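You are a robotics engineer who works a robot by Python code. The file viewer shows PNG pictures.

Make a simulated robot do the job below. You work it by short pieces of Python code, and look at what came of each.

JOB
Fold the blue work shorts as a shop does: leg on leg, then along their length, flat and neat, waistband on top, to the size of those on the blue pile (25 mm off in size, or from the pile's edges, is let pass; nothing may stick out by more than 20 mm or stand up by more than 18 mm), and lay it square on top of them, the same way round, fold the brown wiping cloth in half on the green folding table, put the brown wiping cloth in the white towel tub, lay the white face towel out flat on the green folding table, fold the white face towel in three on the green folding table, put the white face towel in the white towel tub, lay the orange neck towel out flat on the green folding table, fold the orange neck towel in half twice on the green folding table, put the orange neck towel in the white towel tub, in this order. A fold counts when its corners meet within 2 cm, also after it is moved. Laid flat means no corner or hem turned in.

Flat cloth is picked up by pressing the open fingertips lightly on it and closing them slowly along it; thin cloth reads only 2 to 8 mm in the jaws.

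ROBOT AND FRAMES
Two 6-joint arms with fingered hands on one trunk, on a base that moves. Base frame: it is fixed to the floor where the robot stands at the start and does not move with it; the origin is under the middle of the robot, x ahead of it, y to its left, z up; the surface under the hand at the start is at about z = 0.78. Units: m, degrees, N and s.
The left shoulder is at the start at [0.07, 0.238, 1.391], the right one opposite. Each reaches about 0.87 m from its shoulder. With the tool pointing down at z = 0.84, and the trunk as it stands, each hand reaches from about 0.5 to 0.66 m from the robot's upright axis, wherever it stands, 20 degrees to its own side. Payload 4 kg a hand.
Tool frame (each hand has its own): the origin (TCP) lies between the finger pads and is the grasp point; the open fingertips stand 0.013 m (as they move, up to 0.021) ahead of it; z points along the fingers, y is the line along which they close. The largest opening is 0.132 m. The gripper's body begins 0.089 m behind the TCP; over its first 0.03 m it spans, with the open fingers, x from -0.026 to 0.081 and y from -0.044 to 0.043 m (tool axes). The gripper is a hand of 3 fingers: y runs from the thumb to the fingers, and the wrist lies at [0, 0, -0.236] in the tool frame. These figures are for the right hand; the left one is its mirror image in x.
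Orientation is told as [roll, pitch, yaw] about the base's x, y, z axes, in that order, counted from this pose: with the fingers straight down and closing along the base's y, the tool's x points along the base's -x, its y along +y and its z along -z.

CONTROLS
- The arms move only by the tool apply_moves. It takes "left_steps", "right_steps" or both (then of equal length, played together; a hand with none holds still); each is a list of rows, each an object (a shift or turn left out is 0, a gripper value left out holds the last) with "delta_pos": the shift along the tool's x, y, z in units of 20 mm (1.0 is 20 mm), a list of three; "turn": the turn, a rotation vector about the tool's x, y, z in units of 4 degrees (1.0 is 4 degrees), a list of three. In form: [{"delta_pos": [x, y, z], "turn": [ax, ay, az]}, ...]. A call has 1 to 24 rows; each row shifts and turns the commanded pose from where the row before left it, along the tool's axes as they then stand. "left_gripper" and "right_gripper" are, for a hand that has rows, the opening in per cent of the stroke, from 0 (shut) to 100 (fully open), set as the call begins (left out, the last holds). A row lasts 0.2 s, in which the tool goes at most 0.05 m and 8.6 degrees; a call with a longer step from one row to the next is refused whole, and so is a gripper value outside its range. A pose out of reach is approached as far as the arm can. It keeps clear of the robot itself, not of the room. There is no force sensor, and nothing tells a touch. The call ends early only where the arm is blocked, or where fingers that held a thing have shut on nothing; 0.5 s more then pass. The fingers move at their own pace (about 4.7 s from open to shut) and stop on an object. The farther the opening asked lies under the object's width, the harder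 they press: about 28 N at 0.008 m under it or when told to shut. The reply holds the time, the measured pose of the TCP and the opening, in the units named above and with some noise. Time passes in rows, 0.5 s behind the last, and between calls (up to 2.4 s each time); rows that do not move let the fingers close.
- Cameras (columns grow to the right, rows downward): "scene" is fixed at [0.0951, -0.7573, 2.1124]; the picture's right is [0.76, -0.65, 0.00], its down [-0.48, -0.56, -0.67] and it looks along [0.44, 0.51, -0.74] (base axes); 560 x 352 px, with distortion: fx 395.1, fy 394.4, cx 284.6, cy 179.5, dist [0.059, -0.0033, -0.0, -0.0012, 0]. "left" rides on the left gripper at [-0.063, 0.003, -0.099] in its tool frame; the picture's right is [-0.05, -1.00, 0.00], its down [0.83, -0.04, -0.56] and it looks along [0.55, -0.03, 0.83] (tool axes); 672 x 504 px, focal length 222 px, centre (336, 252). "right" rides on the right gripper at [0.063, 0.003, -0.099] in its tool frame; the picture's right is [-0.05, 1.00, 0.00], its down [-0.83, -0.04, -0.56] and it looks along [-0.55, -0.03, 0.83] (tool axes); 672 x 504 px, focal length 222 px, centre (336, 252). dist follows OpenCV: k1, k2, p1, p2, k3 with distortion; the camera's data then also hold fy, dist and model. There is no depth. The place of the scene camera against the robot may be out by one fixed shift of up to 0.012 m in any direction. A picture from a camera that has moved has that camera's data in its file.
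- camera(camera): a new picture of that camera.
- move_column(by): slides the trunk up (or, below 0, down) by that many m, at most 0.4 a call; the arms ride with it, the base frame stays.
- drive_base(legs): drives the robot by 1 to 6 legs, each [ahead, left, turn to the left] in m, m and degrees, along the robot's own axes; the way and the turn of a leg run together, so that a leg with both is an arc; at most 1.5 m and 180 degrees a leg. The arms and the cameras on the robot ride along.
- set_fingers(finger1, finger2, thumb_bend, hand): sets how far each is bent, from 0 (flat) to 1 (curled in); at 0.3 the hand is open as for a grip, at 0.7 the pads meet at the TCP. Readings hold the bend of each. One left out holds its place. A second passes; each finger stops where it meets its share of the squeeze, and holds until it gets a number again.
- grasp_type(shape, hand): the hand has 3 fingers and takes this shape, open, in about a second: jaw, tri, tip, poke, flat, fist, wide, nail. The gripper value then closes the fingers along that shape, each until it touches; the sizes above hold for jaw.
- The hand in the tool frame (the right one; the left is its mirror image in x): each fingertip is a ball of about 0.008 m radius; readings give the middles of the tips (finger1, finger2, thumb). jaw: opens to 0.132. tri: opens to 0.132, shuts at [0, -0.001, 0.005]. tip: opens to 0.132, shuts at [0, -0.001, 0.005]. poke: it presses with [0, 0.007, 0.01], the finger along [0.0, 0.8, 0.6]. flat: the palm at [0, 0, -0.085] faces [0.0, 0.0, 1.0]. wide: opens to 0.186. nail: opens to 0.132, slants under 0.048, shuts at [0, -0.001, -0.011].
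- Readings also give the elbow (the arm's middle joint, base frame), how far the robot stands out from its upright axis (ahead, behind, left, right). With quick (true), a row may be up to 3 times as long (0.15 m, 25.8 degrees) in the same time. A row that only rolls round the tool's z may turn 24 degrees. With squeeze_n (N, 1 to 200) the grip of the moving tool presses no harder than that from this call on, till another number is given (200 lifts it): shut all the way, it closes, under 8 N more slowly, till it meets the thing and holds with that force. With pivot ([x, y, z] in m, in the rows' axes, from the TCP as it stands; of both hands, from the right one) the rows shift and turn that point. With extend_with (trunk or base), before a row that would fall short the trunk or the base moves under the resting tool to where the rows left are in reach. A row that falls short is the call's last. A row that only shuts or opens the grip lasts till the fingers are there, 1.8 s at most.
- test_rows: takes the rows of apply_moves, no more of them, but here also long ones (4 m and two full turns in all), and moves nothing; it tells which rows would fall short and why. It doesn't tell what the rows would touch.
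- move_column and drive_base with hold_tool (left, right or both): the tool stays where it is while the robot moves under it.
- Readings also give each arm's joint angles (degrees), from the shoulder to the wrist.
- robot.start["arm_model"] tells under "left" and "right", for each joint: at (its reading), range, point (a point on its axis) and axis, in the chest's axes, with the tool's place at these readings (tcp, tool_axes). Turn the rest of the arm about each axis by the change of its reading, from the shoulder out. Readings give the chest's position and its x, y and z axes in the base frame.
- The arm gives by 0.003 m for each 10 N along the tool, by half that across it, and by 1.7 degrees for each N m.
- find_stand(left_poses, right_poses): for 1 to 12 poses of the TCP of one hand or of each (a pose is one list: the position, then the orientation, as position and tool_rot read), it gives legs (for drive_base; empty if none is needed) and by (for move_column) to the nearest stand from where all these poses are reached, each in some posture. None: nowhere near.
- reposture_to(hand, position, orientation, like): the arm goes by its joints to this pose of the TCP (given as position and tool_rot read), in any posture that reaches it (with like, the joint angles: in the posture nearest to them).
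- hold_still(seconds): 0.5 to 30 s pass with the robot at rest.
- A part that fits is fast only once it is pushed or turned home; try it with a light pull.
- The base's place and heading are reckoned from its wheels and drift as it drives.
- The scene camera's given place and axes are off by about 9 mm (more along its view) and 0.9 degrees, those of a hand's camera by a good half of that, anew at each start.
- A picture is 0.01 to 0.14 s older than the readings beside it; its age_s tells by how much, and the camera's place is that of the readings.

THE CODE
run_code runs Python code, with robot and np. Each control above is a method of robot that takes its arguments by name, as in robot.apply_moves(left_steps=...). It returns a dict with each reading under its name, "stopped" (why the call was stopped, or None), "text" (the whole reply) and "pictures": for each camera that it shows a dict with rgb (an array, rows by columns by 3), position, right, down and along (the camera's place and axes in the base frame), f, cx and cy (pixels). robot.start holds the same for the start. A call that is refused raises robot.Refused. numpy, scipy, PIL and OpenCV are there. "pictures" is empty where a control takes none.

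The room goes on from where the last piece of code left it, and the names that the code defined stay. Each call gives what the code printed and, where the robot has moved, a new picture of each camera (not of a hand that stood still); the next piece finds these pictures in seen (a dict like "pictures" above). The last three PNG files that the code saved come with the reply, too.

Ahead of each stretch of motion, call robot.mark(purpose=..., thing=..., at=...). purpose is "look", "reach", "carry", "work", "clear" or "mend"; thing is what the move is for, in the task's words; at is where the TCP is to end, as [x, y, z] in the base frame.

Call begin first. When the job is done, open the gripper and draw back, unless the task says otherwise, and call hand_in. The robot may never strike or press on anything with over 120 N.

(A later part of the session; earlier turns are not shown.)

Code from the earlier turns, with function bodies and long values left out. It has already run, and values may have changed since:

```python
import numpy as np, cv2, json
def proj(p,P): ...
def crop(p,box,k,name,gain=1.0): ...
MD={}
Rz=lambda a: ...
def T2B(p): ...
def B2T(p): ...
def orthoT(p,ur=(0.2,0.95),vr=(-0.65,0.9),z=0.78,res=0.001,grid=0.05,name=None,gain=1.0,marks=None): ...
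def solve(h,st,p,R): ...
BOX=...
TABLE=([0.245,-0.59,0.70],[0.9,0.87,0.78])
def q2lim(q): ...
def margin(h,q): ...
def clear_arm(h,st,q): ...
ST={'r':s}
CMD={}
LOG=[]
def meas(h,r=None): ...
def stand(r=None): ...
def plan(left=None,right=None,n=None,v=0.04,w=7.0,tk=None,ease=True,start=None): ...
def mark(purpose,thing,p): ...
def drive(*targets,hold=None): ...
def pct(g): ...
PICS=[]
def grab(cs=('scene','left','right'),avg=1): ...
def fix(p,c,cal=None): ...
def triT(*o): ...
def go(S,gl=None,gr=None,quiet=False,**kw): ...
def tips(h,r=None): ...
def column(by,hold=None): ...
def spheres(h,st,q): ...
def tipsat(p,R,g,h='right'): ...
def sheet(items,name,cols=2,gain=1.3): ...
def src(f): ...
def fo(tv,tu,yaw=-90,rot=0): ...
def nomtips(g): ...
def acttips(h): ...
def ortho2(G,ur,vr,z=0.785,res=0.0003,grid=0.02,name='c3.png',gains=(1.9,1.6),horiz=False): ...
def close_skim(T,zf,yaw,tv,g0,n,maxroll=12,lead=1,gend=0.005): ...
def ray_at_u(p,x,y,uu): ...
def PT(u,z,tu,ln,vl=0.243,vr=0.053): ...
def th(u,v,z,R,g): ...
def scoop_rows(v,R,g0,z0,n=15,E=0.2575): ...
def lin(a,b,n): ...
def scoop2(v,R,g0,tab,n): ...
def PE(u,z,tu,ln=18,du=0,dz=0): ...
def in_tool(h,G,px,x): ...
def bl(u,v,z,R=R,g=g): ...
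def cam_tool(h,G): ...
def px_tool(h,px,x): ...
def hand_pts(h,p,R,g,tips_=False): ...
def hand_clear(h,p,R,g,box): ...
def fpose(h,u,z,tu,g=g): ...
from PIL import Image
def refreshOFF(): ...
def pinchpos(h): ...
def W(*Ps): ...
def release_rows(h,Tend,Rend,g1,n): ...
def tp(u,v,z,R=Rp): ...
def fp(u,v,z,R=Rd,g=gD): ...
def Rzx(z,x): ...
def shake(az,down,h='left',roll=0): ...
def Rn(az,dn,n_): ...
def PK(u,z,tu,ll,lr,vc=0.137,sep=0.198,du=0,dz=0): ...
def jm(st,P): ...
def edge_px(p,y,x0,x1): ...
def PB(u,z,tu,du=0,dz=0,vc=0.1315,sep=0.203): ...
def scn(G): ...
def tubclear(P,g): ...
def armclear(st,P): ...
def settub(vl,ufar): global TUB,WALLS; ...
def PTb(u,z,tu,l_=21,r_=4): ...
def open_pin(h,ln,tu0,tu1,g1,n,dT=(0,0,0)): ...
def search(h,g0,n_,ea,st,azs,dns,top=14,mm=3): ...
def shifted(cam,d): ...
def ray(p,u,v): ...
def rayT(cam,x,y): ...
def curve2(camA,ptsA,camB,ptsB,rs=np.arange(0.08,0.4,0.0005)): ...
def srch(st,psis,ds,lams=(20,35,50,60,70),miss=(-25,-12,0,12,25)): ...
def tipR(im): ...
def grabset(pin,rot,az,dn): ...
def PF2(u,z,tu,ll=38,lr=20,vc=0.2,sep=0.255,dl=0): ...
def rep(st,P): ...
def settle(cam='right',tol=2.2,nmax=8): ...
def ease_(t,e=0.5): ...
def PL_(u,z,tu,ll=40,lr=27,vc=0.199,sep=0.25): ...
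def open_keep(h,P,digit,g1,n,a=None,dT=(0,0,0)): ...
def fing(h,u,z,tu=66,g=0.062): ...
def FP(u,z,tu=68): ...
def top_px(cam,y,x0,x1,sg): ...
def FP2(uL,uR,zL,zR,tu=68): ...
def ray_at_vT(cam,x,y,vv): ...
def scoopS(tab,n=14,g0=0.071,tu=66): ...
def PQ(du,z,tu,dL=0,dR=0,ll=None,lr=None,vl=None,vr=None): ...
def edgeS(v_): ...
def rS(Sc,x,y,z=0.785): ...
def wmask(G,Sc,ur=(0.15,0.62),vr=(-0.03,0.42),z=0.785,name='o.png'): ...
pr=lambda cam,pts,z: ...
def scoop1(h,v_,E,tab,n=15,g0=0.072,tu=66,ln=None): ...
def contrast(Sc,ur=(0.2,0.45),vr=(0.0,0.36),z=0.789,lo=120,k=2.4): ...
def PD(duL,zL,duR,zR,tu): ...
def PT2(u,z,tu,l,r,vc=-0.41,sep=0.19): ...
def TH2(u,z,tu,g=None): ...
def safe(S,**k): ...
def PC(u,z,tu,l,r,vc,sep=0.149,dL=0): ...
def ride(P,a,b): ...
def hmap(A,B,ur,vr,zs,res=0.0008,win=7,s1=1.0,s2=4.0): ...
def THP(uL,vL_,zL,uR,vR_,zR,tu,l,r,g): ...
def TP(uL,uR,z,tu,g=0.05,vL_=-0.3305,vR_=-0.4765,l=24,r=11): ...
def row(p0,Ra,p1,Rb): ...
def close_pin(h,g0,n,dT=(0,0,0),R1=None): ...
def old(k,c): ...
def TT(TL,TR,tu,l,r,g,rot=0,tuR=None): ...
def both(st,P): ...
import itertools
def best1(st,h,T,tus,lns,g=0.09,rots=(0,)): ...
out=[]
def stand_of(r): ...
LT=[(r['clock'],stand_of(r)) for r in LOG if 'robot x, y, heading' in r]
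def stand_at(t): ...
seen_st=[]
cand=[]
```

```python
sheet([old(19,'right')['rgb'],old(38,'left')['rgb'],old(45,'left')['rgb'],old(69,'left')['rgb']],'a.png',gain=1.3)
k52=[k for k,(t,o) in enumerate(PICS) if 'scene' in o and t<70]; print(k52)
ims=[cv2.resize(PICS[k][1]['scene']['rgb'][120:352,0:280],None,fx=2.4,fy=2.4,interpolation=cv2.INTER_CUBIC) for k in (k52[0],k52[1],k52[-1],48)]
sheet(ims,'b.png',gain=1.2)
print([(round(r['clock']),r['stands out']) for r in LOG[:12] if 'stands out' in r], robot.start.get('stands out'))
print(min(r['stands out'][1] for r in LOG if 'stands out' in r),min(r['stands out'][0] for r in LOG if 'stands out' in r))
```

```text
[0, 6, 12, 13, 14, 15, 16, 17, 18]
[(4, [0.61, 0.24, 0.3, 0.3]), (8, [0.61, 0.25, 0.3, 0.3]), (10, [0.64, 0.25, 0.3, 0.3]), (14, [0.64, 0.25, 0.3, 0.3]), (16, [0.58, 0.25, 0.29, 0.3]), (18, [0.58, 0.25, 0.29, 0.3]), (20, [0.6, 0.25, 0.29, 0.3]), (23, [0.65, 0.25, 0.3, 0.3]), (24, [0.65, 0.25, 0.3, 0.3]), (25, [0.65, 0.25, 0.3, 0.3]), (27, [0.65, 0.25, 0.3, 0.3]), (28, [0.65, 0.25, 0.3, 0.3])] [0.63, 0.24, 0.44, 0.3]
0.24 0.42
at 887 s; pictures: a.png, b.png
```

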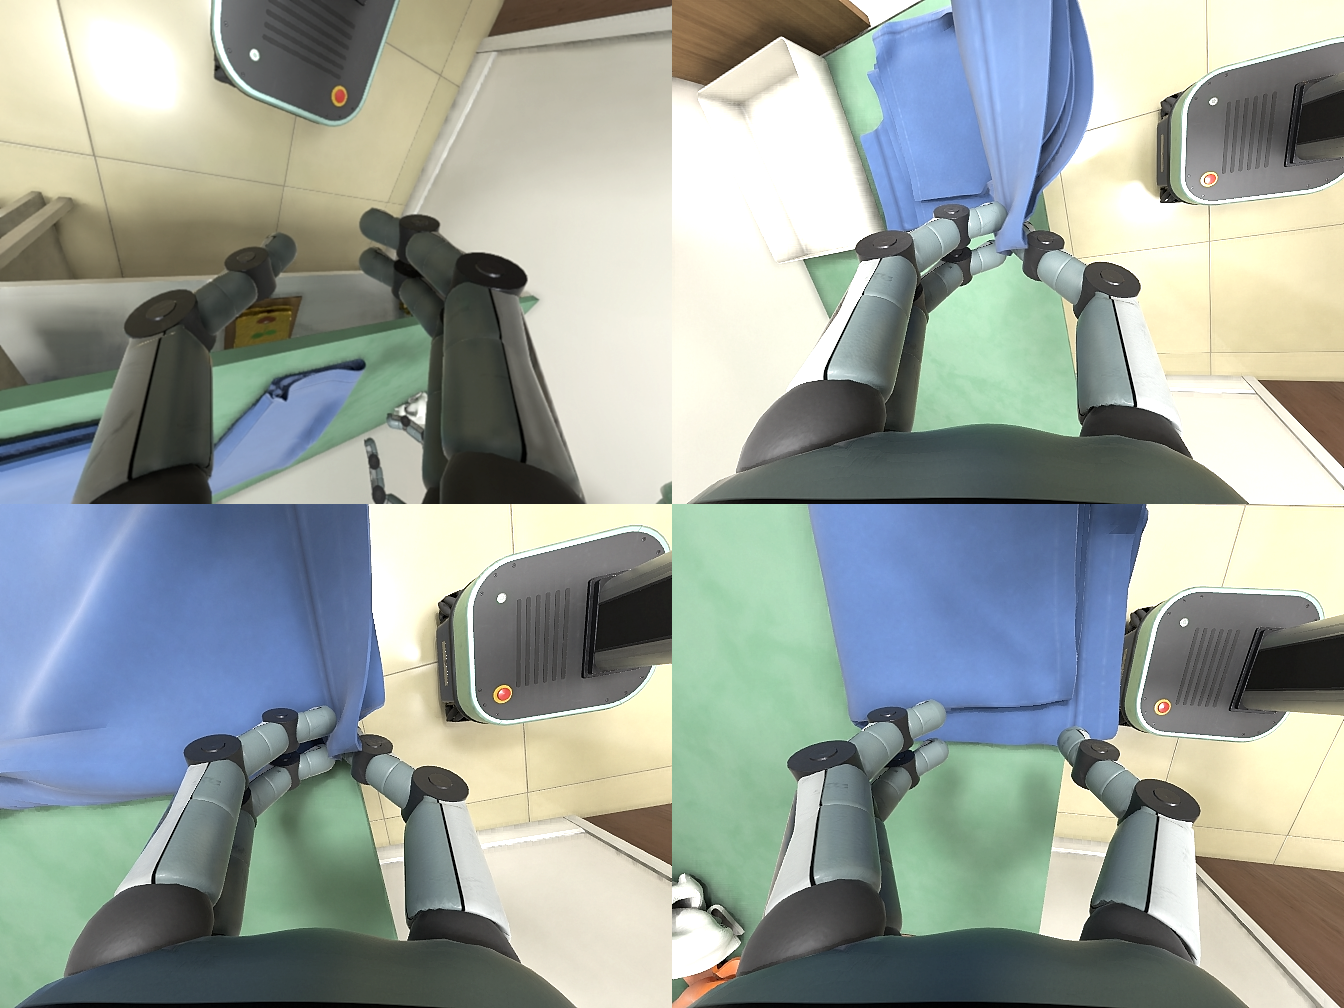

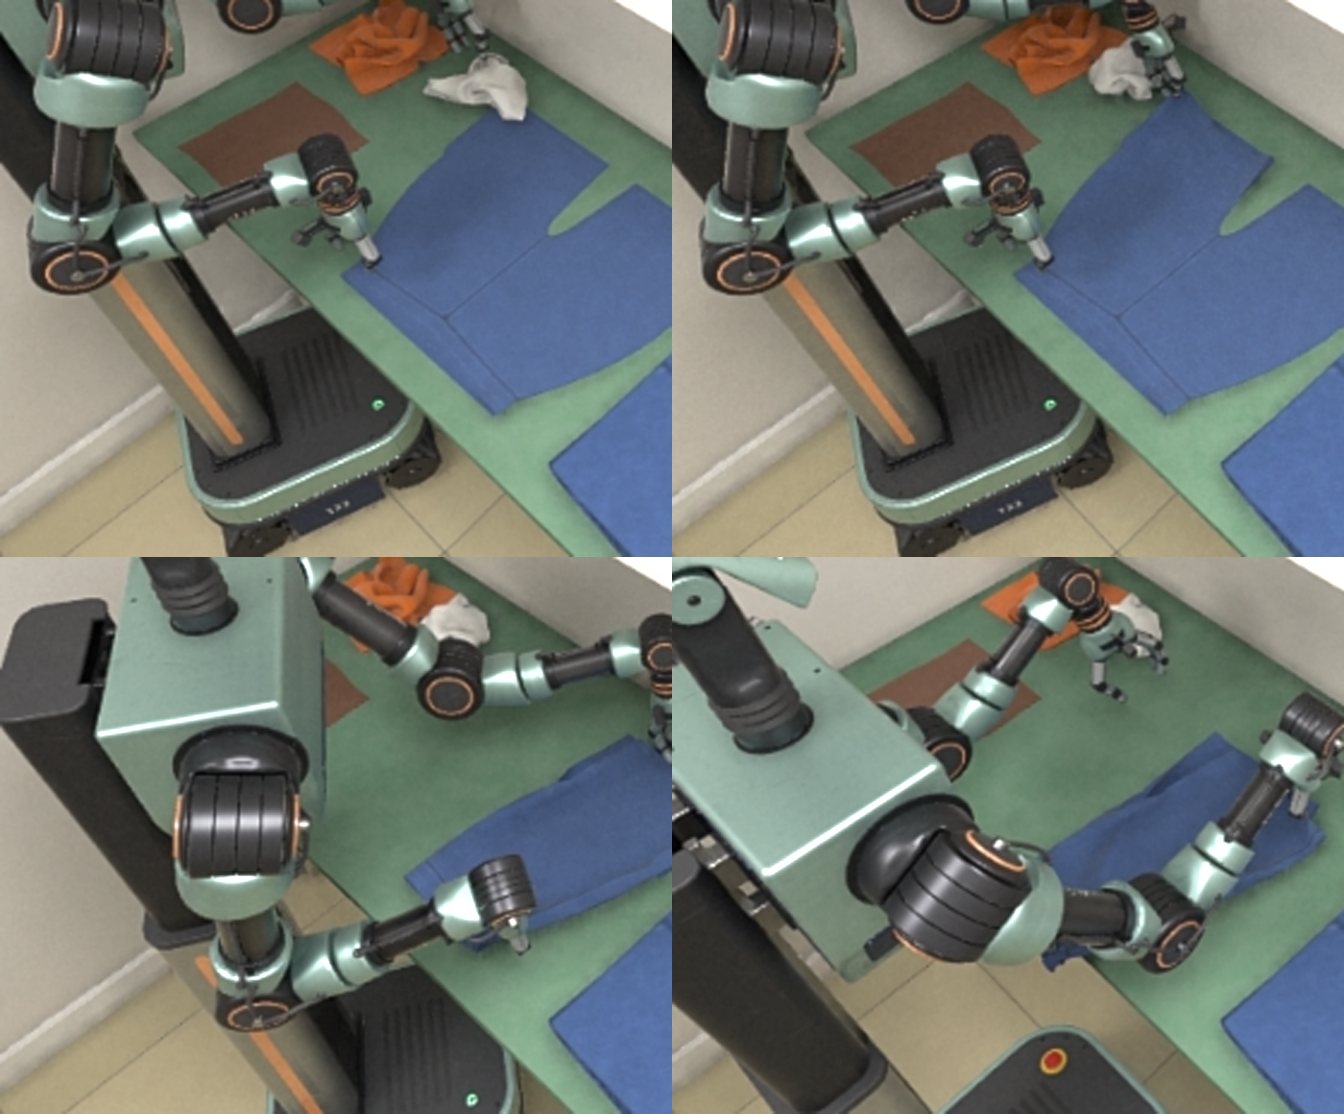

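```python
c45=old(45,'left'); s45=stand_at(168); c69=old(69,'left'); s69=stand_at(246)
for z in(0.22,0.28):
    print(z,[(np.array(p)-s45[:2]).round(3).tolist() for p in pr(c45,[(455,150),(470,75),(560,45),(640,22),(480,220),(590,207),(588,76),(584,172)],z)])
    print(z,[(np.array(p)-s69[:2]).round(3).tolist() for p in pr(c69,[(460,170),(480,100),(620,90),(648,120),(480,230),(590,236),(585,127),(567,204)],z)])
c19=old(19,'right'); crop(c19,(0,170,540,420),2.4,'a.png',gain=1.8)
print('box floor',pr(c19,[(232,320),(300,297),(292,335),(405,310)],0.0),'wall base',pr(c19,[(0,282),(360,272)],0.0),'leg',pr(c19,[(37,192),(65,200),(30,380)],0.0),B2T(c19['position']))
```

```text
0.22 [[0.254, -0.026], [0.195, -0.197], [-0.018, -0.201], [-0.19, -0.196], [0.208, 0.187], [-0.087, 0.222], [-0.08, -0.114], [-0.072, 0.12]]
0.22 [[0.248, 0.027], [0.233, -0.167], [-0.135, -0.206], [-0.236, -0.136], [0.143, 0.211], [-0.203, 0.203], [-0.077, -0.111], [-0.1, 0.108]]
0.28 [[0.28, -0.022], [0.226, -0.178], [0.032, -0.182], [-0.126, -0.178], [0.238, 0.173], [-0.032, 0.205], [-0.026, -0.102], [-0.018, 0.112]]
0.28 [[0.273, 0.033], [0.259, -0.146], [-0.08, -0.182], [-0.174, -0.118], [0.176, 0.203], [-0.144, 0.196], [-0.027, -0.094], [-0.048, 0.108]]
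box floor [[1.072, -0.038], [0.93, 0.351], [1.309, 0.372], [1.217, 1.456]] wall base [[0.734, -0.795], [0.739, 0.743]] leg [[0.38, -0.627], [0.398, -0.572], [1.317, -0.868]] [-0.05848631 -0.14718088  0.97800545]
at 887 s; pictures: a.png
```

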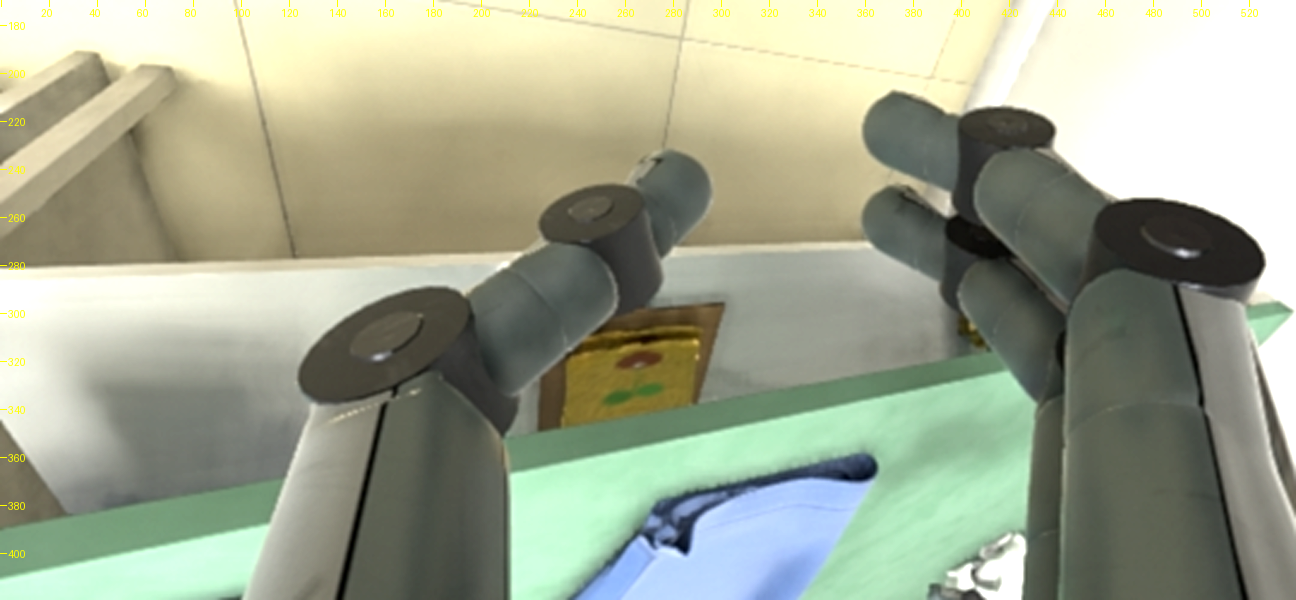

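```python
def RP(h,u,v,z,tu,ln,rot=90):
    R=fo(-ln if h=='left' else ln,tu,rot=rot); return np.array([u,v,z])-R@[0,-0.004,0.005],R
def evalrot(st,h,u,vf,ln,rot,seq):
    w=9; wo=None
    for dv,z,tu in seq:
        o=both(st,{h:RP(h,u,vf+dv,z,tu,ln,rot)})
        if o is None: return -1,None
        s_=min(o[0]/300,o[2])
        if s_<w: w,wo=s_,(dv,z,tu,o)
    return round(w,3),wo
seq=[(0.0,1.12,45),(-0.10,1.02,42),(-0.21,0.93,35),(-0.12,0.90,18),(-0.045,0.803,0)]
vf=0.55; out=[]
for hd,dvb,tz in itertools.product((52,60,68,76),(-0.50,-0.56,-0.62,-0.68),(1.2,1.26,1.32)):
    st=np.array([0.135,vf+dvb,hd,tz])
    a=max((evalrot(st,'left',0.258,vf,ln,rot,seq)+(ln,rot) for ln in(10,20,30) for rot in(75,90)),key=lambda x:x[0])
    if a[0]<0: continue
    b=max((evalrot(st,'right',0.258+0.33,vf,ln,rot,seq)+(ln,rot) for ln in(5,15,25) for rot in(75,90)),key=lambda x:x[0])
    out.append((min(a[0],b[0]),st.round(2).tolist(),a,b))
out.sort(key=lambda x:-x[0]); print(*out[:10],sep='\n')
```

```text
(-1, [0.14, -0.07, 52.0, 1.32], (0.0, (-0.21, 0.93, 35, (0.1, 'lchest', 0.005)), 30, 75), (-1, None, 5, 75))
(-1, [0.14, -0.13, 52.0, 1.26], (0.008, (-0.21, 0.93, 35, (2.4, 'lchest', 0.083)), 30, 75), (-1, None, 5, 75))
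(-1, [0.14, -0.13, 52.0, 1.32], (0.023, (-0.21, 0.93, 35, (7.0, 'lchest', 0.074)), 30, 75), (-1, None, 5, 75))
(-1, [0.14, -0.13, 60.0, 1.32], (0.005, (-0.21, 0.93, 35, (1.4, 'lchest', 0.046)), 30, 75), (-1, None, 5, 75))
at 887 s; pictures: none, as the robot has not moved
```

```python
def bestpose(st,dv,z,tu,sep,vf=0.55,lnsL=(10,20,30,40),lnsR=(5,15,25),rots=(70,80,90)):
    o=[]
    for h,u,lns in(('left',0.258,lnsL),('right',0.258+sep,lnsR)):
        b=(-1,)
        for ln in lns:
            for rot in rots:
                x=both(st,{h:RP(h,u,vf+dv,z,tu,ln,rot)})
                if x and min(x[0]/300,x[2])>b[0]: b=(round(min(x[0]/300,x[2]),3),ln,rot,x)
        o.append(b)
    return o
for pose in [(-0.045,0.803,0),(-0.19,0.92,25),(0,1.12,45)]:
    out=[]
    for hd,dvb,tz in itertools.product((45,55,65),(-0.46,-0.52,-0.58,-0.64,-0.72),(1.16,1.24,1.32)):
        st=np.array([0.135,vf+dvb,hd,tz]); a,b=bestpose(st,*pose,0.33); out.append((min(a[0],b[0]),[dvb,hd,tz],a,b))
    out.sort(key=lambda x:-x[0]); print(pose); print(*out[:7],sep='\n')
```

```text
(-0.045, 0.803, 0)
(0.052, [-0.46, 55, 1.24], (0.062, 40, 70, (18.5, 'ltable', 0.137)), (0.052, 25, 70, (15.6, 'rtable', 0.136)))
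(0.041, [-0.46, 55, 1.32], (0.066, 40, 70, (19.7, 'ltable', 0.137)), (0.041, 15, 70, (12.2, 'rtable', 0.147)))
(0.041, [-0.58, 65, 1.16], (0.046, 40, 80, (13.9, 'ltable', 0.14)), (0.041, 5, 70, (12.3, 'rtable', 0.152)))
(0.04, [-0.52, 55, 1.16], (0.062, 40, 70, (18.6, 'ltable', 0.137)), (0.04, 15, 70, (11.9, 'rtable', 0.147)))
(0.037, [-0.52, 65, 1.24], (0.037, 40, 70, (11.0, 'ltable', 0.137)), (0.061, 25, 70, (18.4, 'rtable', 0.136)))
(0.036, [-0.52, 65, 1.32], (0.036, 40, 70, (10.7, 'ltable', 0.137)), (0.043, 5, 70, (13.0, 'rshelf', 0.149)))
(0.026, [-0.46, 45, 1.16], (0.028, 40, 70, (8.5, 'ltable', 0.137)), (0.026, 25, 70, (7.7, 'rtable', 0.136)))
(-0.19, 0.92, 25)
(0.052, [-0.72, 65, 1.24], (0.052, 40, 70, (15.6, 'lchest', 0.185)), (0.074, 25, 70, (22.2, 'rtable', 0.164)))
(0.049, [-0.72, 65, 1.32], (0.049, 40, 70, (14.6, 'lchest', 0.176)), (0.079, 25, 80, (23.6, 'rshelf', 0.149)))
(0.048, [-0.72, 55, 1.24], (0.048, 40, 70, (14.5, 'lchest', 0.205)), (0.049, 25, 80, (14.6, 'rback', 0.167)))
(0.046, [-0.72, 55, 1.32], (0.066, 40, 70, (19.8, 'lchest', 0.191)), (0.046, 25, 80, (13.7, 'rshelf', 0.156)))
(0.04, [-0.64, 55, 1.32], (0.04, 40, 70, (11.9, 'lchest', 0.121)), (0.056, 25, 90, (16.7, 'rback', 0.15)))
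(0.039, [-0.72, 65, 1.16], (0.039, 40, 70, (11.7, 'lchest', 0.199)), (0.044, 25, 70, (13.1, 'rtable', 0.112)))
(0.037, [-0.72, 55, 1.16], (0.037, 40, 70, (11.2, 'lchest', 0.22)), (0.053, 25, 90, (15.8, 'rback', 0.15)))
(0, 1.12, 45)
(0.077, [-0.64, 65, 1.32], (0.077, 40, 70, (23.1, 'lchest', 0.254)), (0.08, 25, 80, (24.0, 'rshelf', 0.133)))
(0.074, [-0.64, 65, 1.24], (0.074, 40, 70, (22.3, 'lleftwall', 0.26)), (0.085, 25, 80, (25.5, 'rshelf', 0.133)))
(0.051, [-0.58, 65, 1.32], (0.051, 40, 70, (15.2, 'lchest', 0.203)), (0.088, 25, 80, (26.3, 'rshelf', 0.133)))
(0.048, [-0.58, 65, 1.24], (0.048, 40, 70, (14.5, 'lchest', 0.219)), (0.071, 25, 70, (21.4, 'rshelf', 0.133)))
(0.047, [-0.64, 65, 1.16], (0.047, 40, 70, (14.2, 'ltable', 0.258)), (0.08, 25, 70, (23.9, 'rshelf', 0.133)))
(0.045, [-0.72, 65, 1.32], (0.102, 40, 70, (30.7, 'lleftwall', 0.26)), (0.045, 15, 70, (13.6, 'rshelf', 0.122)))
(0.044, [-0.64, 55, 1.16], (0.062, 40, 70, (18.7, 'lleftwall', 0.26)), (0.044, 25, 70, (13.2, 'rshelf', 0.133)))
at 887 s; pictures: none, as the robot has not moved
```

```python
def ride2(P,a,b):
    o={}
    for h in P:
        p,R=P[h]; Rr=Rz(b[2]-a[2]); o[h]=(Rr@(p-[a[0],a[1],a[3]])+[b[0],b[1],b[3]],Rr@R)
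    return o
st0=stand(); tgt=np.array([-0.03,0.465,12,1.2])
for k in(0,0.25,0.5,0.75,1):
    st=st0+(tgt-st0)*k; st[3]=1.2; P=ride2({h:CMD[h] for h in CMD},st0,st); print(k,both(st,P),[P[h][0].round(2).tolist() for h in P])
mark('reach','orange neck towel',[0.70,0.62,0.97])
r=column(0.04)
r=drive(tgt[:3])
G=grab(avg=3); L,R_=G['left'],G['right']
```

```text
0 (5.6, 'rcab', 0.03) [[0.73, -0.3, 0.97], [0.73, -0.51, 0.97]]
0.25 (5.6, 'arms', 0.072) [[0.73, -0.05, 0.97], [0.74, -0.26, 0.97]]
0.5 (5.6, 'arms', 0.072) [[0.73, 0.2, 0.97], [0.75, -0.01, 0.97]]
0.75 (5.6, 'arms', 0.072) [[0.72, 0.44, 0.97], [0.76, 0.23, 0.97]]
1 (5.6, 'lleftwall', 0.051) [[0.72, 0.69, 0.97], [0.76, 0.48, 0.97]]
left at [ 0.732  -0.2971  0.9739] off cmd mm [0. 0. 0.] gap 0.0502 bend [0.55, 0.55, 0.55] q [56.0, -14.1, 0.0, 59.9, -1.4, -79.2, 5.5]
right at [ 0.7317 -0.5084  0.9734] off cmd mm [0. 0. 0.] gap 0.0496 bend [0.55, 0.55, 0.55] q [54.8, -9.0, 0.0, 63.8, -4.6, -82.6, 3.2]
stand [-0.044 -0.359 -0.3    1.199] clock 887.9 stopped None
legs [[0.098, 0.82, 12.3]] took 4.8
left at [0.7245 0.6659 0.9744] off cmd mm [0. 0. 0.] gap 0.0502 bend [0.55, 0.55, 0.55] q [56.0, -14.1, 0.0, 59.9, -1.5, -79.2, 5.5]
right at [0.7666 0.4589 0.9745] off cmd mm [0. 0. 0.] gap 0.0496 bend [0.55, 0.55, 0.55] q [54.9, -9.0, 0.0, 63.8, -4.6, -82.7, 3.2]
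stand [-0.023  0.45  11.1    1.199] clock 892.7 stopped None
at 893 s; pictures: scene, right, left
```

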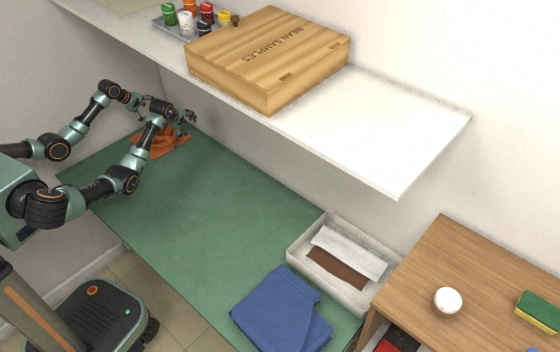

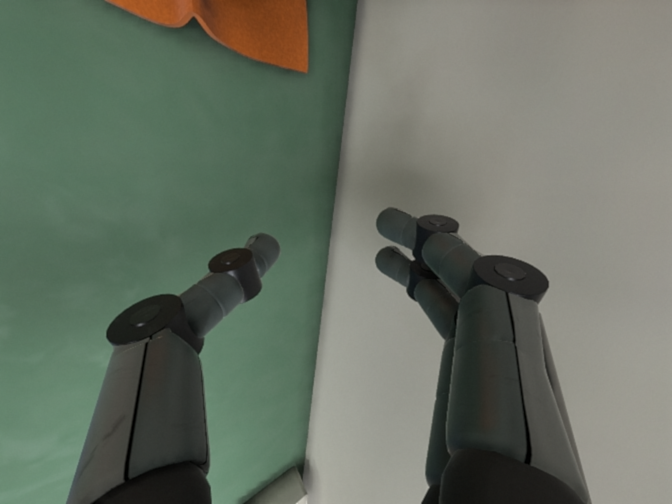

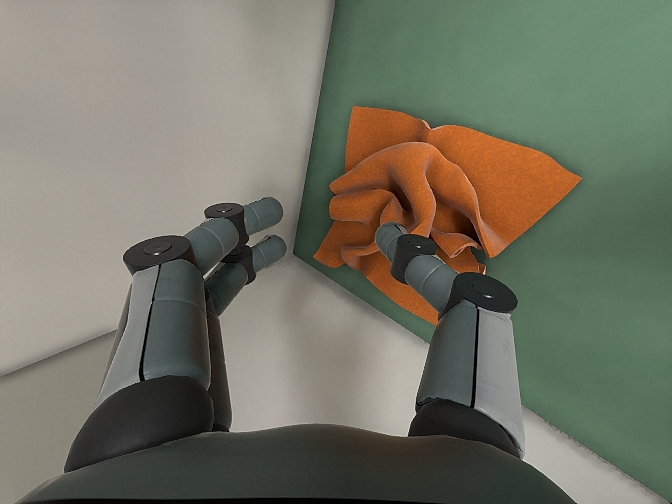

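```python
G1=G
orthoT(L,(0.56,0.93),(0.52,0.87),z=0.784,res=0.0004,grid=0.05,name='a.png',gain=1.3)
print('corners',pr(L,[(582,179),(353,106),(314,257),(437,325)],0.784),'walls',pr(L,[(293,255),(525,408),(334,0),(672,495)],0.781))
Gs=grab(('scene',),avg=6); Sc=scn(Gs); crop(Sc,(220,200,400,352),6,'b.png')
crop(L,(300,90,600,340),3.5,'c.png',gain=1.4)
```

```text
corners [[0.611, 0.605], [0.854, 0.584], [0.867, 0.819], [0.646, 0.811]] walls [[0.919, 0.843], [0.521, 0.852], [0.915, 0.483], [0.403, 0.845]]
at 893 s; pictures: a.png, b.png, c.png
```

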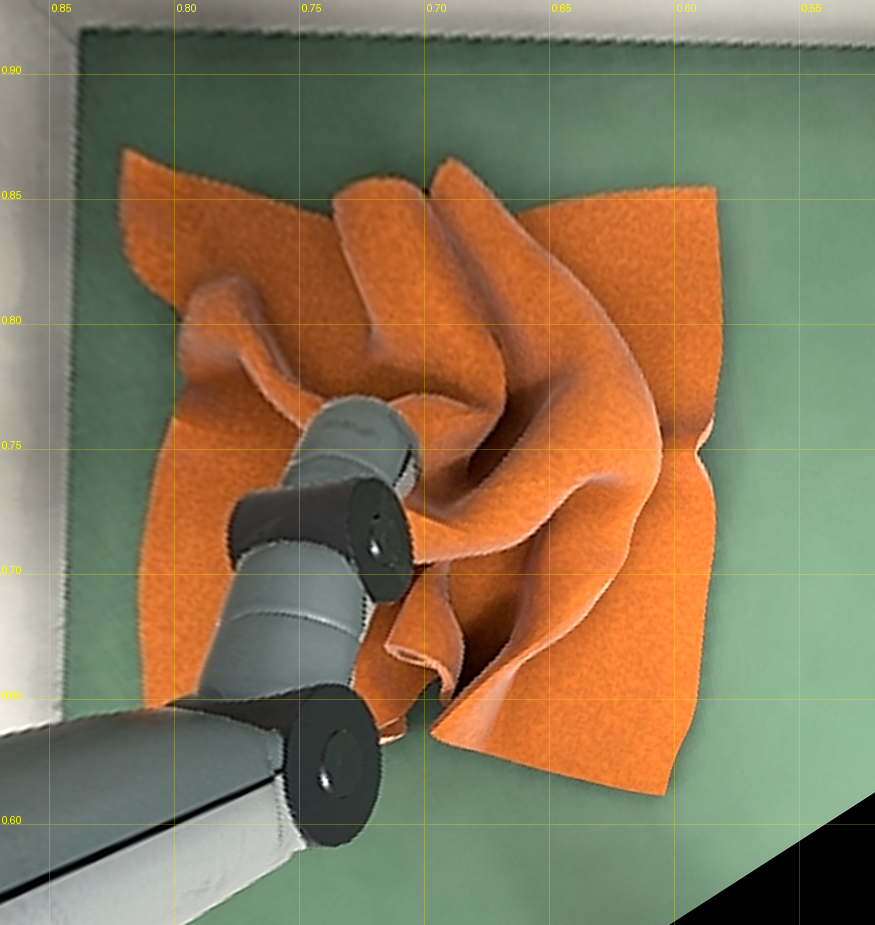

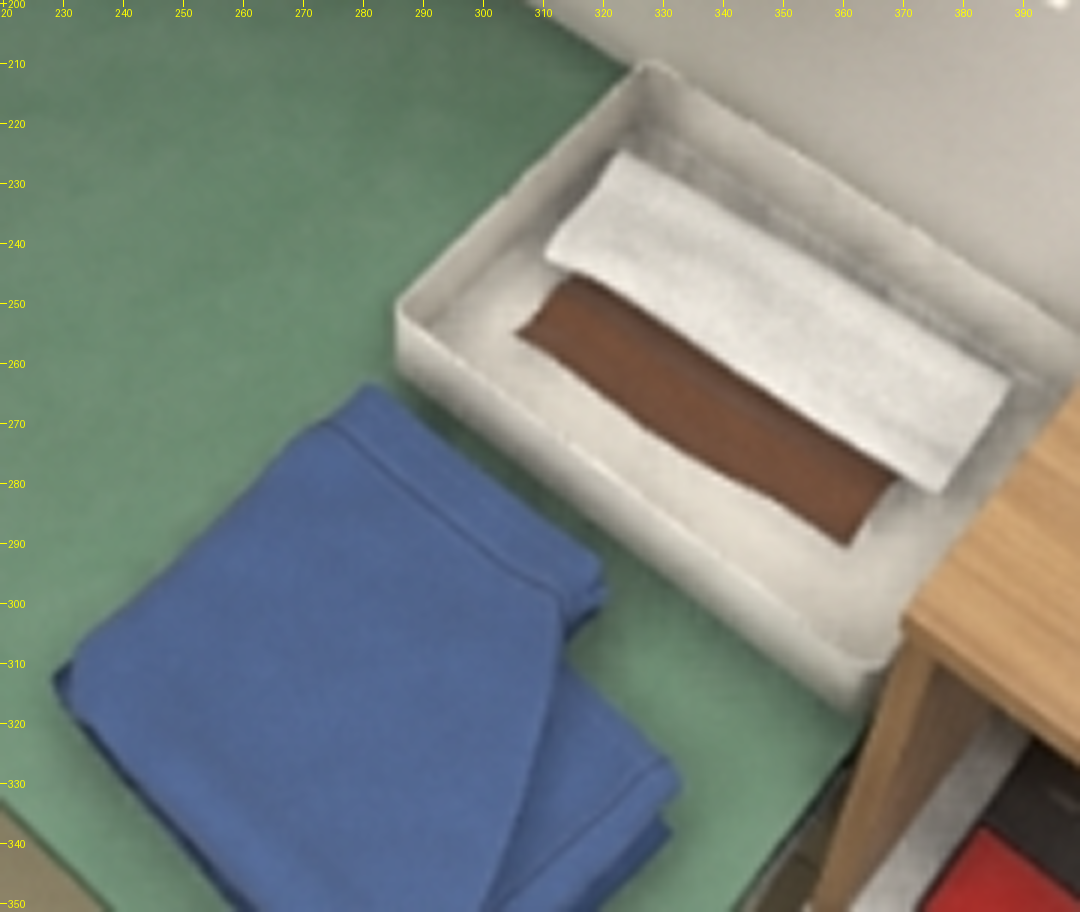

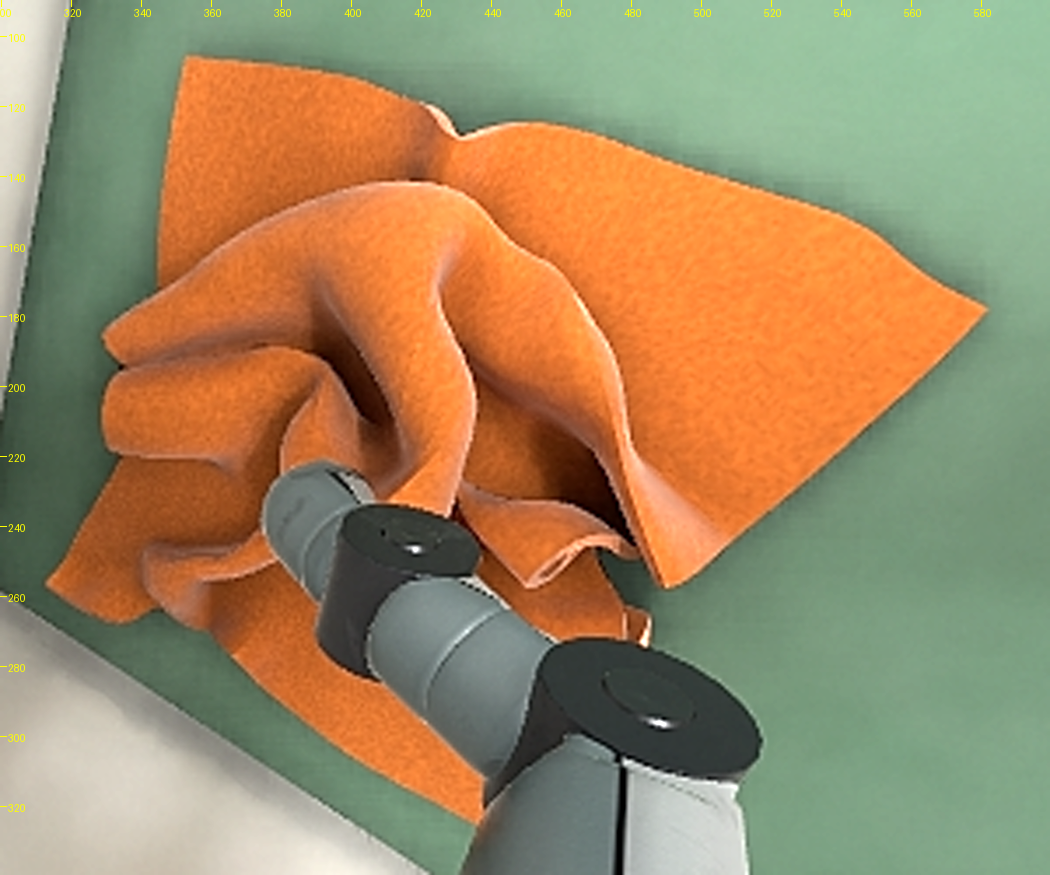

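```python
BOX['leftwall']=([-3,0.84,0],[2,2,3]); BOX['back']=([0.91,-3,0],[2,3,3])
def TH1(h,T,tu,ln,rot,g):
    R=fo(-ln if h=='left' else ln,tu,rot=rot); return np.array(T,float)-R@nomtips(g)[2],R
st=stand(); gD=0.09
for tu,ln,rot in [(22,8,-35),(22,15,-30),(25,15,-25),(25,20,-20)]:
    P={'left':TH1('left',[0.656,0.645,0.787],tu,ln,rot,gD)}
    print((tu,ln,rot),both(st,P),rep(st,P),tipsat(*P['left'],gD).round(3).tolist())
    for st2 in ([-0.239,0.408,11.1,1.2],[-0.24,0.44,6,1.2],[-0.24,0.47,0,1.2]):
        st2=np.array(st2); Q={'left':TH1('left',[0.275,0.61,0.787],tu,ln,rot,gD)}; print('    ',st2,both(st2,Q),rep(st2,Q))
for st2 in ([-0.239,0.408,11.1,1.2],[-0.24,0.44,6,1.2],[-0.24,0.47,0,1.2]):
    st2=np.array(st2); print(st2)
    for T in ([0.45,0.50,0.787],[0.45,0.44,0.787],[0.275,0.39,0.787]): print('  R',T,best1(st2,'right',T,(22,30),(15,25,35),rots=(10,30)))
    P={'left':th(0.262,0.61,0.724,fo(-30,66),0.074),'right':th(0.262,0.39,0.724,fo(26,66),0.074)}; print('  scoop',both(st2,P),rep(st2,P))
```

```text
(22, 8, -35) None l:X [[0.744, 0.598, 0.824], [0.729, 0.579, 0.827], [0.656, 0.645, 0.787]]
     [-0.239  0.408 11.1    1.2  ] (-1.3, 'lleftwall', 0.116) l:[27, -13, 85, 9, -101, -40] m-1
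     [-0.24  0.44  6.    1.2 ] (-0.9, 'lleftwall', 0.087) l:[24, -12, 91, 9, -102, -36] m0
     [-0.24  0.47  0.    1.2 ] (1.2, 'lleftwall', 0.063) l:[20, -9, 96, 11, -102, -31] m1
(22, 15, -30) None l:X [[0.748, 0.605, 0.823], [0.734, 0.586, 0.829], [0.656, 0.645, 0.787]]
     [-0.239  0.408 11.1    1.2  ] (3.2, 'lleftwall', 0.098) l:[29, -10, 81, 17, -102, -35] m3
     [-0.24  0.44  6.    1.2 ] (3.8, 'lleftwall', 0.087) l:[26, -8, 87, 18, -102, -31] m3
     [-0.24  0.47  0.    1.2 ] (6.0, 'lleftwall', 0.063) l:[22, -4, 93, 20, -102, -25] m6
(25, 15, -25) None l:X [[0.749, 0.614, 0.828], [0.737, 0.594, 0.834], [0.656, 0.645, 0.787]]
     [-0.239  0.408 11.1    1.2  ] (2.8, 'lleftwall', 0.093) l:[26, -9, 85, 18, -99, -31] m2
     [-0.24  0.44  6.    1.2 ] (3.3, 'lleftwall', 0.087) l:[23, -7, 91, 19, -99, -27] m3
     [-0.24  0.47  0.    1.2 ] (6.1, 'lleftwall', 0.063) l:[19, -4, 97, 21, -99, -21] m6
(25, 20, -20) None l:X [[0.752, 0.622, 0.827], [0.741, 0.602, 0.835], [0.656, 0.645, 0.787]]
     [-0.239  0.408 11.1    1.2  ] (5.5, 'lleftwall', 0.077) l:[27, -6, 84, 24, -98, -27] m5
     [-0.24  0.44  6.    1.2 ] (6.2, 'lleftwall', 0.077) l:[23, -4, 90, 25, -98, -22] m6
     [-0.24  0.47  0.    1.2 ] (9.1, 'lleftwall', 0.063) l:[19, -1, 96, 27, -98, -17] m9
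[-0.239  0.408 11.1    1.2  ]
  R [0.45, 0.5, 0.787] (0.039, 30, 35, 10, (11.6, 'rtable', 0.112))
  R [0.45, 0.44, 0.787] (0.055, 30, 35, 10, (16.5, 'rtable', 0.112))
  R [0.275, 0.39, 0.787] (0.047, 30, 35, 30, (14.0, 'rtable', 0.112))
  scoop (-4.2, 'lleftwall', 0.05) l:[-5, 3, 95, 64, -47, -57] m12 r:[-22, -13, 109, 35, -28, -41] m-4
[-0.24  0.44  6.    1.2 ]
  R [0.45, 0.5, 0.787] (0.035, 30, 35, 10, (10.6, 'rtable', 0.112))
  R [0.45, 0.44, 0.787] (0.051, 30, 35, 10, (15.3, 'rtable', 0.112))
  R [0.275, 0.39, 0.787] (0.039, 30, 35, 30, (11.6, 'rtable', 0.112))
  scoop (-2.5, 'lleftwall', 0.05) l:[-10, 3, 100, 62, -42, -53] m13 r:[-20, -12, 108, 39, -31, -45] m-2
[-0.24  0.47  0.    1.2 ]
  R [0.45, 0.5, 0.787] (0.015, 30, 25, 10, (4.4, 'rtable', 0.125))
  R [0.45, 0.44, 0.787] (0.029, 30, 25, 10, (8.7, 'rtable', 0.125))
  R [0.275, 0.39, 0.787] (0.03, 30, 35, 30, (9.1, 'rtable', 0.112))
  scoop (-2.6, 'lleftwall', 0.036) l:[-15, 5, 104, 60, -36, -48] m13 r:[-17, -12, 105, 43, -36, -50] m-2
at 893 s; pictures: none, as the robot has not moved
```

```python
for tu,ln,rot,g in [(32,15,-15,0.09),(36,15,-15,0.09),(36,10,-15,0.09),(40,15,-15,0.09),(36,10,-20,0.074),(34,12,-15,0.074),(38,15,-10,0.074)]:
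    P={'left':TH1('left',[0.656,0.645,0.787],tu,ln,rot,g)}
    print((tu,ln,rot,g),both(st,P),rep(st,P),tipsat(*P['left'],g)[:2].round(3).tolist())
ur=(0.58,0.90); vr=(0.55,0.85); zs=np.arange(0.778,0.85,0.001)
print([triT((L,x,y),(old(87,'right'),a,b)) for (x,y),(a,b) in [((582,179),(413,158))]])
print(triT((L,353,106),(G1['right'],309,73)),triT((L,431,129),(G1['right'],193,17)))
```

```text
(32, 15, -15, 0.09) (10.8, 'lleftwall', 0.055) l:[56, -8, 32, 22, -65, -30] m11 [[0.748, 0.632, 0.84], [0.739, 0.611, 0.845]]
(36, 15, -15, 0.09) (10.4, 'lleftwall', 0.051) l:[50, -8, 42, 24, -66, -31] m10 [[0.744, 0.633, 0.846], [0.735, 0.612, 0.851]]
(36, 10, -15, 0.09) (7.6, 'lleftwall', 0.07) l:[47, -10, 47, 16, -66, -26] m7 [[0.744, 0.634, 0.847], [0.735, 0.611, 0.85]]
(40, 15, -15, 0.09) (9.6, 'lleftwall', 0.047) l:[46, -8, 49, 26, -65, -32] m9 [[0.74, 0.634, 0.852], [0.73, 0.613, 0.857]]
(36, 10, -20, 0.074) (8.6, 'lleftwall', 0.061) l:[48, -9, 46, 20, -67, -32] m8 [[0.73, 0.63, 0.837], [0.72, 0.609, 0.841]]
(34, 12, -15, 0.074) (8.8, 'lleftwall', 0.062) l:[49, -9, 45, 18, -67, -27] m8 [[0.733, 0.636, 0.834], [0.724, 0.614, 0.839]]
(38, 15, -10, 0.074) (8.2, 'lleftwall', 0.055) l:[44, -9, 52, 21, -65, -26] m8 [[0.73, 0.643, 0.839], [0.722, 0.621, 0.844]]
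[(array([0.6077, 0.6036, 0.7638]), array([0.001, 0.001]))]
(array([0.8502, 0.5851, 0.7898]), array([0.0003, 0.0003])) (array([0.7424, 0.5926, 0.7999]), array([0.0019, 0.0019]))
at 893 s; pictures: none, as the robot has not moved
```

```python
gD=0.09; oL=(33,15,-15)
WL=[TH1('left',[0.652,0.646,0.87],*oL,gD),TH1('left',[0.655,0.645,0.815],*oL,gD),TH1('left',[0.656,0.645,0.796],*oL,gD)]
WR=[TH1('right',[0.69,0.44,0.93],33,15,5,gD),TH1('right',[0.65,0.43,0.91],31,25,10,gD),TH1('right',[0.62,0.43,0.90],30,30,10,gD)]
S=plan(left=WL,right=WR,v=0.028); safe(S)
mark('reach','orange neck towel',WL[-1][0])
r=go(S,gl=pct(gD),gr=pct(gD))
def dfl(h):
    p,R=meas(h); print(h,'dp',((p-CMD[h][0])*1000).round(1),'tips',tips(h).round(4).tolist(),'bend',ST['r'][h+'_bend'],'thumb tool',ST['r'][h+'_fingertips'][2])
dfl('left')
S=plan(left=[TH1('left',[0.656,0.645,0.7875],*oL,gD)],n=3); r=go(S,quiet=True); dfl('left')
G=grab(avg=2); L,R_=G['left'],G['right']
```

```text
rows 10 tight: {'left j2': (5.884, 0), 'right j2': (10.655, 0)}
every row is in reach
left at [0.6974 0.635  0.8283] off cmd mm [-0.2  0.1 -0.1] gap 0.0877 bend [0.43, 0.43, 0.44] q [53.5, -8.5, 0.0, 39.4, 21.8, -68.6, -28.4]
right at [0.6639 0.4354 0.93  ] off cmd mm [-0.4 -0.4  0.2] gap 0.0883 bend [0.43, 0.43, 0.44] q [36.6, 4.1, 0.0, 86.9, 33.4, -92.4, 2.0]
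stand [-0.024  0.45  11.1    1.199] clock 895.8 stopped None
left dp [-0.2  0.1 -0.1] tips [[0.7379, 0.6114, 0.8554], [0.7466, 0.6321, 0.8491], [0.6547, 0.6449, 0.7965]] bend [0.43, 0.43, 0.44] thumb tool [-0.0004, -0.054, 0.0032]
left dp [-0.7 -0.1  4.3] tips [[0.7375, 0.6113, 0.8511], [0.7461, 0.632, 0.8448], [0.6567, 0.6442, 0.7927]] bend [0.43, 0.43, 0.43] thumb tool [0.0, -0.0517, 0.0044]
at 897 s; pictures: scene, right, left
```

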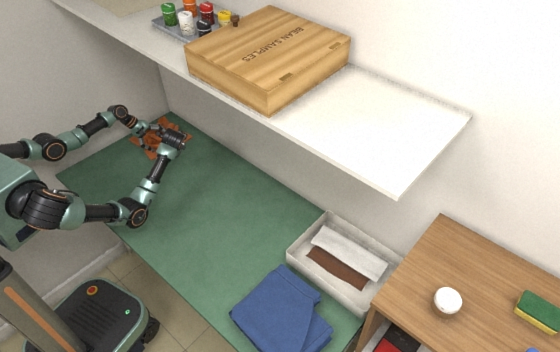

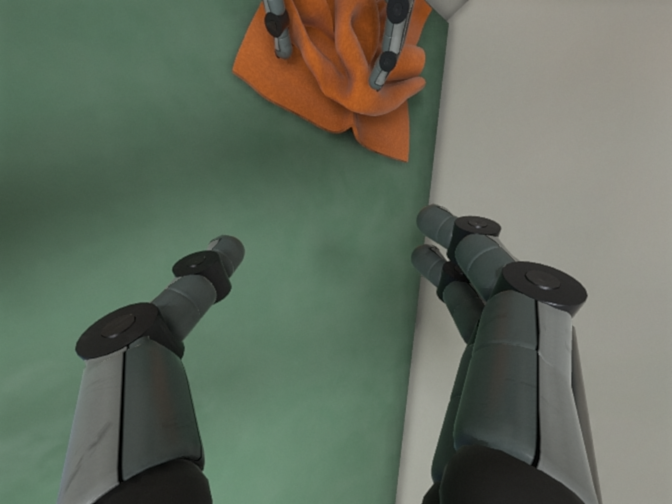

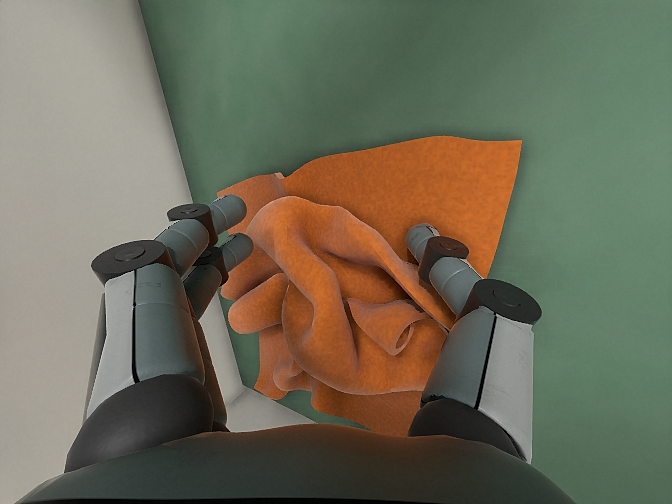

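```python
oL=(30,17,-15)
S=plan(left=[TH1('left',[0.566,0.64,0.7887],*oL,gD)],v=0.016); safe(S)
mark('work','orange neck towel',TH1('left',[0.275,0.61,0.789],*oL,gD)[0])
r=go(S,quiet=True); dfl('left')
G=grab(avg=2); L,R_=G['left'],G['right']; Image.fromarray(np.clip(R_['rgb']*1.3,0,255).astype(np.uint8)).save('a.png')
```

```text
rows 8 tight: {'left j2': (5.447, 7)}
every row is in reach
left dp [0.9 0.4 4.1] tips [[0.6515, 0.6058, 0.8481], [0.6603, 0.6262, 0.8411], [0.5659, 0.6414, 0.7924]] bend [0.43, 0.43, 0.43] thumb tool [0.0004, -0.0548, 0.0035]
at 899 s; pictures: scene, left, a.png
```

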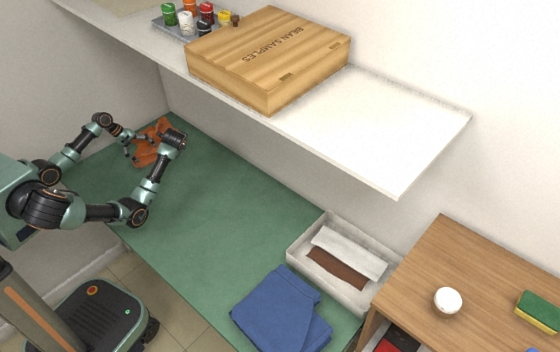

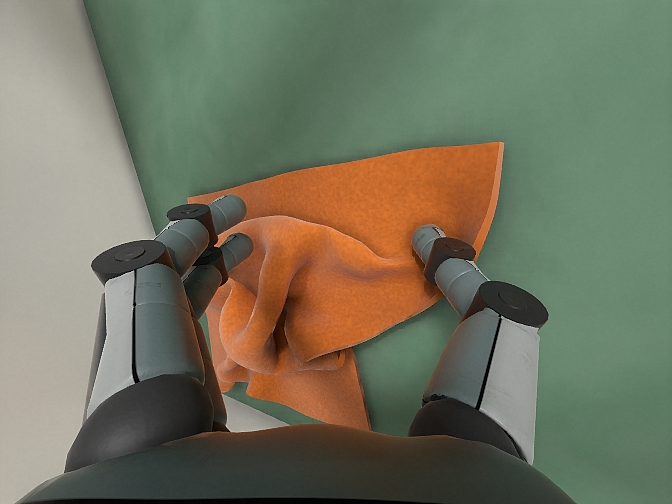

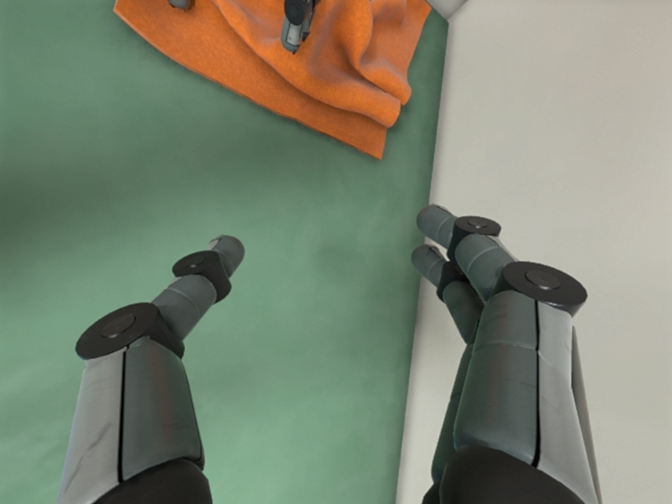

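```python
c=np.array(pr(L,[(503,142),(188,197)],0.785)); print(c,np.linalg.norm(c[0]-c[1]), pr(R_,[(113,10),(381,159)],0.785))
for st2 in ([-0.28,0.45,6,1.2],[-0.30,0.43,8,1.2],[-0.30,0.41,11,1.2],[-0.33,0.41,11,1.2],[-0.33,0.45,6,1.2],[-0.28,0.45,6,1.24]):
    st2=np.array(st2,float); P=ride2({h:CMD[h] for h in CMD},stand(),np.r_[st2[:3],1.2]); Tl=tipsat(*P['left'],gD)[2]; print(st2,'thumb',Tl.round(3),'right',tipsat(*P['right'],gD)[2].round(3))
    vl=Tl[1]
    for T in ([0.48,vl-0.10,0.787],[0.275,vl-0.22,0.787]): print('  R',np.round(T,2),best1(st2,'right',T,(22,30,38),(15,25,35),rots=(10,30)))
    for l,r_ in((30,26),(34,32)):
        P={'left':th(0.262,vl,0.724,fo(-l,66),0.074),'right':th(0.262,vl-0.23,0.724,fo(r_,66),0.074)}; print('  scoop',both(st2,P),rep(st2,P))
```

```text
[[0.529 0.599]
 [0.803 0.572]] 0.2753270782178898 [[0.522, 0.609], [0.8, 0.574]]
[-0.28  0.45  6.    1.2 ] thumb [0.325 0.588 0.79 ] right [0.36  0.374 0.901]
  R [0.48 0.49 0.79] None
  R [0.28 0.37 0.79] (0.064, 38, 35, 30, (19.2, 'rtable', 0.107))
  scoop (6.4, 'ltable', 0.067) l:[-4, -3, 93, 55, -43, -53] m6 r:[-13, -1, 103, 43, -31, -37] m8
  scoop (8.7, 'lleftwall', 0.058) l:[-2, -1, 91, 62, -46, -56] m8 r:[-12, 4, 101, 56, -33, -44] m13
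[-0.3   0.43  8.    1.2 ] thumb [0.3   0.589 0.79 ] right [0.342 0.376 0.901]
  R [0.48 0.49 0.79] None
  R [0.28 0.37 0.79] (0.065, 38, 35, 30, (19.5, 'rtable', 0.107))
  scoop (7.3, 'ltable', 0.067) l:[2, -2, 88, 58, -44, -55] m7 r:[-11, -2, 101, 39, -30, -34] m7
  scoop (9.4, 'lleftwall', 0.057) l:[4, 0, 85, 64, -47, -58] m9 r:[-9, 2, 99, 53, -32, -42] m12
[-0.3   0.41 11.    1.2 ] thumb [0.29 0.6  0.79] right [0.344 0.39  0.901]
  R [0.48 0.5  0.79] None
  R [0.28 0.38 0.79] (0.063, 38, 35, 30, (18.8, 'rtable', 0.107))
  scoop (5.1, 'lleftwall', 0.06) l:[5, -1, 84, 61, -47, -58] m8 r:[-12, -5, 102, 33, -28, -30] m5
  scoop (9.9, 'lleftwall', 0.046) l:[7, 1, 81, 66, -50, -61] m10 r:[-11, 0, 100, 48, -30, -39] m9
[-0.33  0.41 11.    1.2 ] thumb [0.26 0.6  0.79] right [0.314 0.39  0.901]
  R [0.48 0.5  0.79] None
  R [0.28 0.38 0.79] (0.069, 38, 35, 30, (20.6, 'rtable', 0.107))
  scoop (6.6, 'lleftwall', 0.06) l:[11, -2, 77, 61, -46, -59] m7 r:[-7, -3, 97, 33, -28, -29] m6
  scoop (9.6, 'lleftwall', 0.046) l:[13, 0, 74, 67, -49, -63] m9 r:[-5, 1, 95, 48, -30, -38] m10
[-0.33  0.45  6.    1.2 ] thumb [0.275 0.588 0.79 ] right [0.31  0.374 0.901]
  R [0.48 0.49 0.79] None
  R [0.28 0.37 0.79] (0.072, 38, 35, 30, (21.5, 'rtable', 0.107))
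  scoop (6.1, 'ltable', 0.067) l:[6, -4, 83, 56, -42, -54] m6 r:[-4, 0, 95, 43, -31, -36] m9
  scoop (8.1, 'lleftwall', 0.058) l:[7, -2, 81, 62, -45, -58] m8 r:[-3, 4, 92, 57, -34, -44] m13
[-0.28  0.45  6.    1.24] thumb [0.325 0.588 0.79 ] right [0.36  0.374 0.901]
  R [0.48 0.49 0.79] None
  R [0.28 0.37 0.79] (0.061, 38, 35, 30, (18.2, 'rtable', 0.107))
  scoop (6.8, 'ltable', 0.067) l:[-2, -3, 85, 63, -39, -63] m6 r:[-12, -1, 95, 53, -26, -48] m8
  scoop (8.8, 'lleftwall', 0.058) l:[-1, -1, 82, 69, -43, -66] m8 r:[-10, 3, 93, 66, -30, -56] m12
at 899 s; pictures: none, as the robot has not moved
```

```python
oL=(27,27,-15)
S=plan(left=[TH1('left',[0.445,0.645,0.7892],*oL,gD)],v=0.02); safe(S)
r=go(S,quiet=True); dfl('left')
G=grab(avg=2); L,R_=G['left'],G['right']; Image.fromarray(np.clip(R_['rgb']*1.3,0,255).astype(np.uint8)).save('a.png')
orthoT(L,(0.38,0.90),(0.45,0.87),z=0.785,res=0.0006,grid=0.05,name='b.png',gain=1.3)
```

```text
rows 9 tight: {'left j2': (5.317, 1), 'left leftwall': (0.017, 8)}
every row is in reach
left dp [0.6 0.3 3.9] tips [[0.5322, 0.6107, 0.8453], [0.5418, 0.6292, 0.8349], [0.4456, 0.6455, 0.7917]] bend [0.43, 0.43, 0.42] thumb tool [0.0005, -0.0542, 0.005]
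at 902 s; pictures: scene, left, a.png, b.png
```

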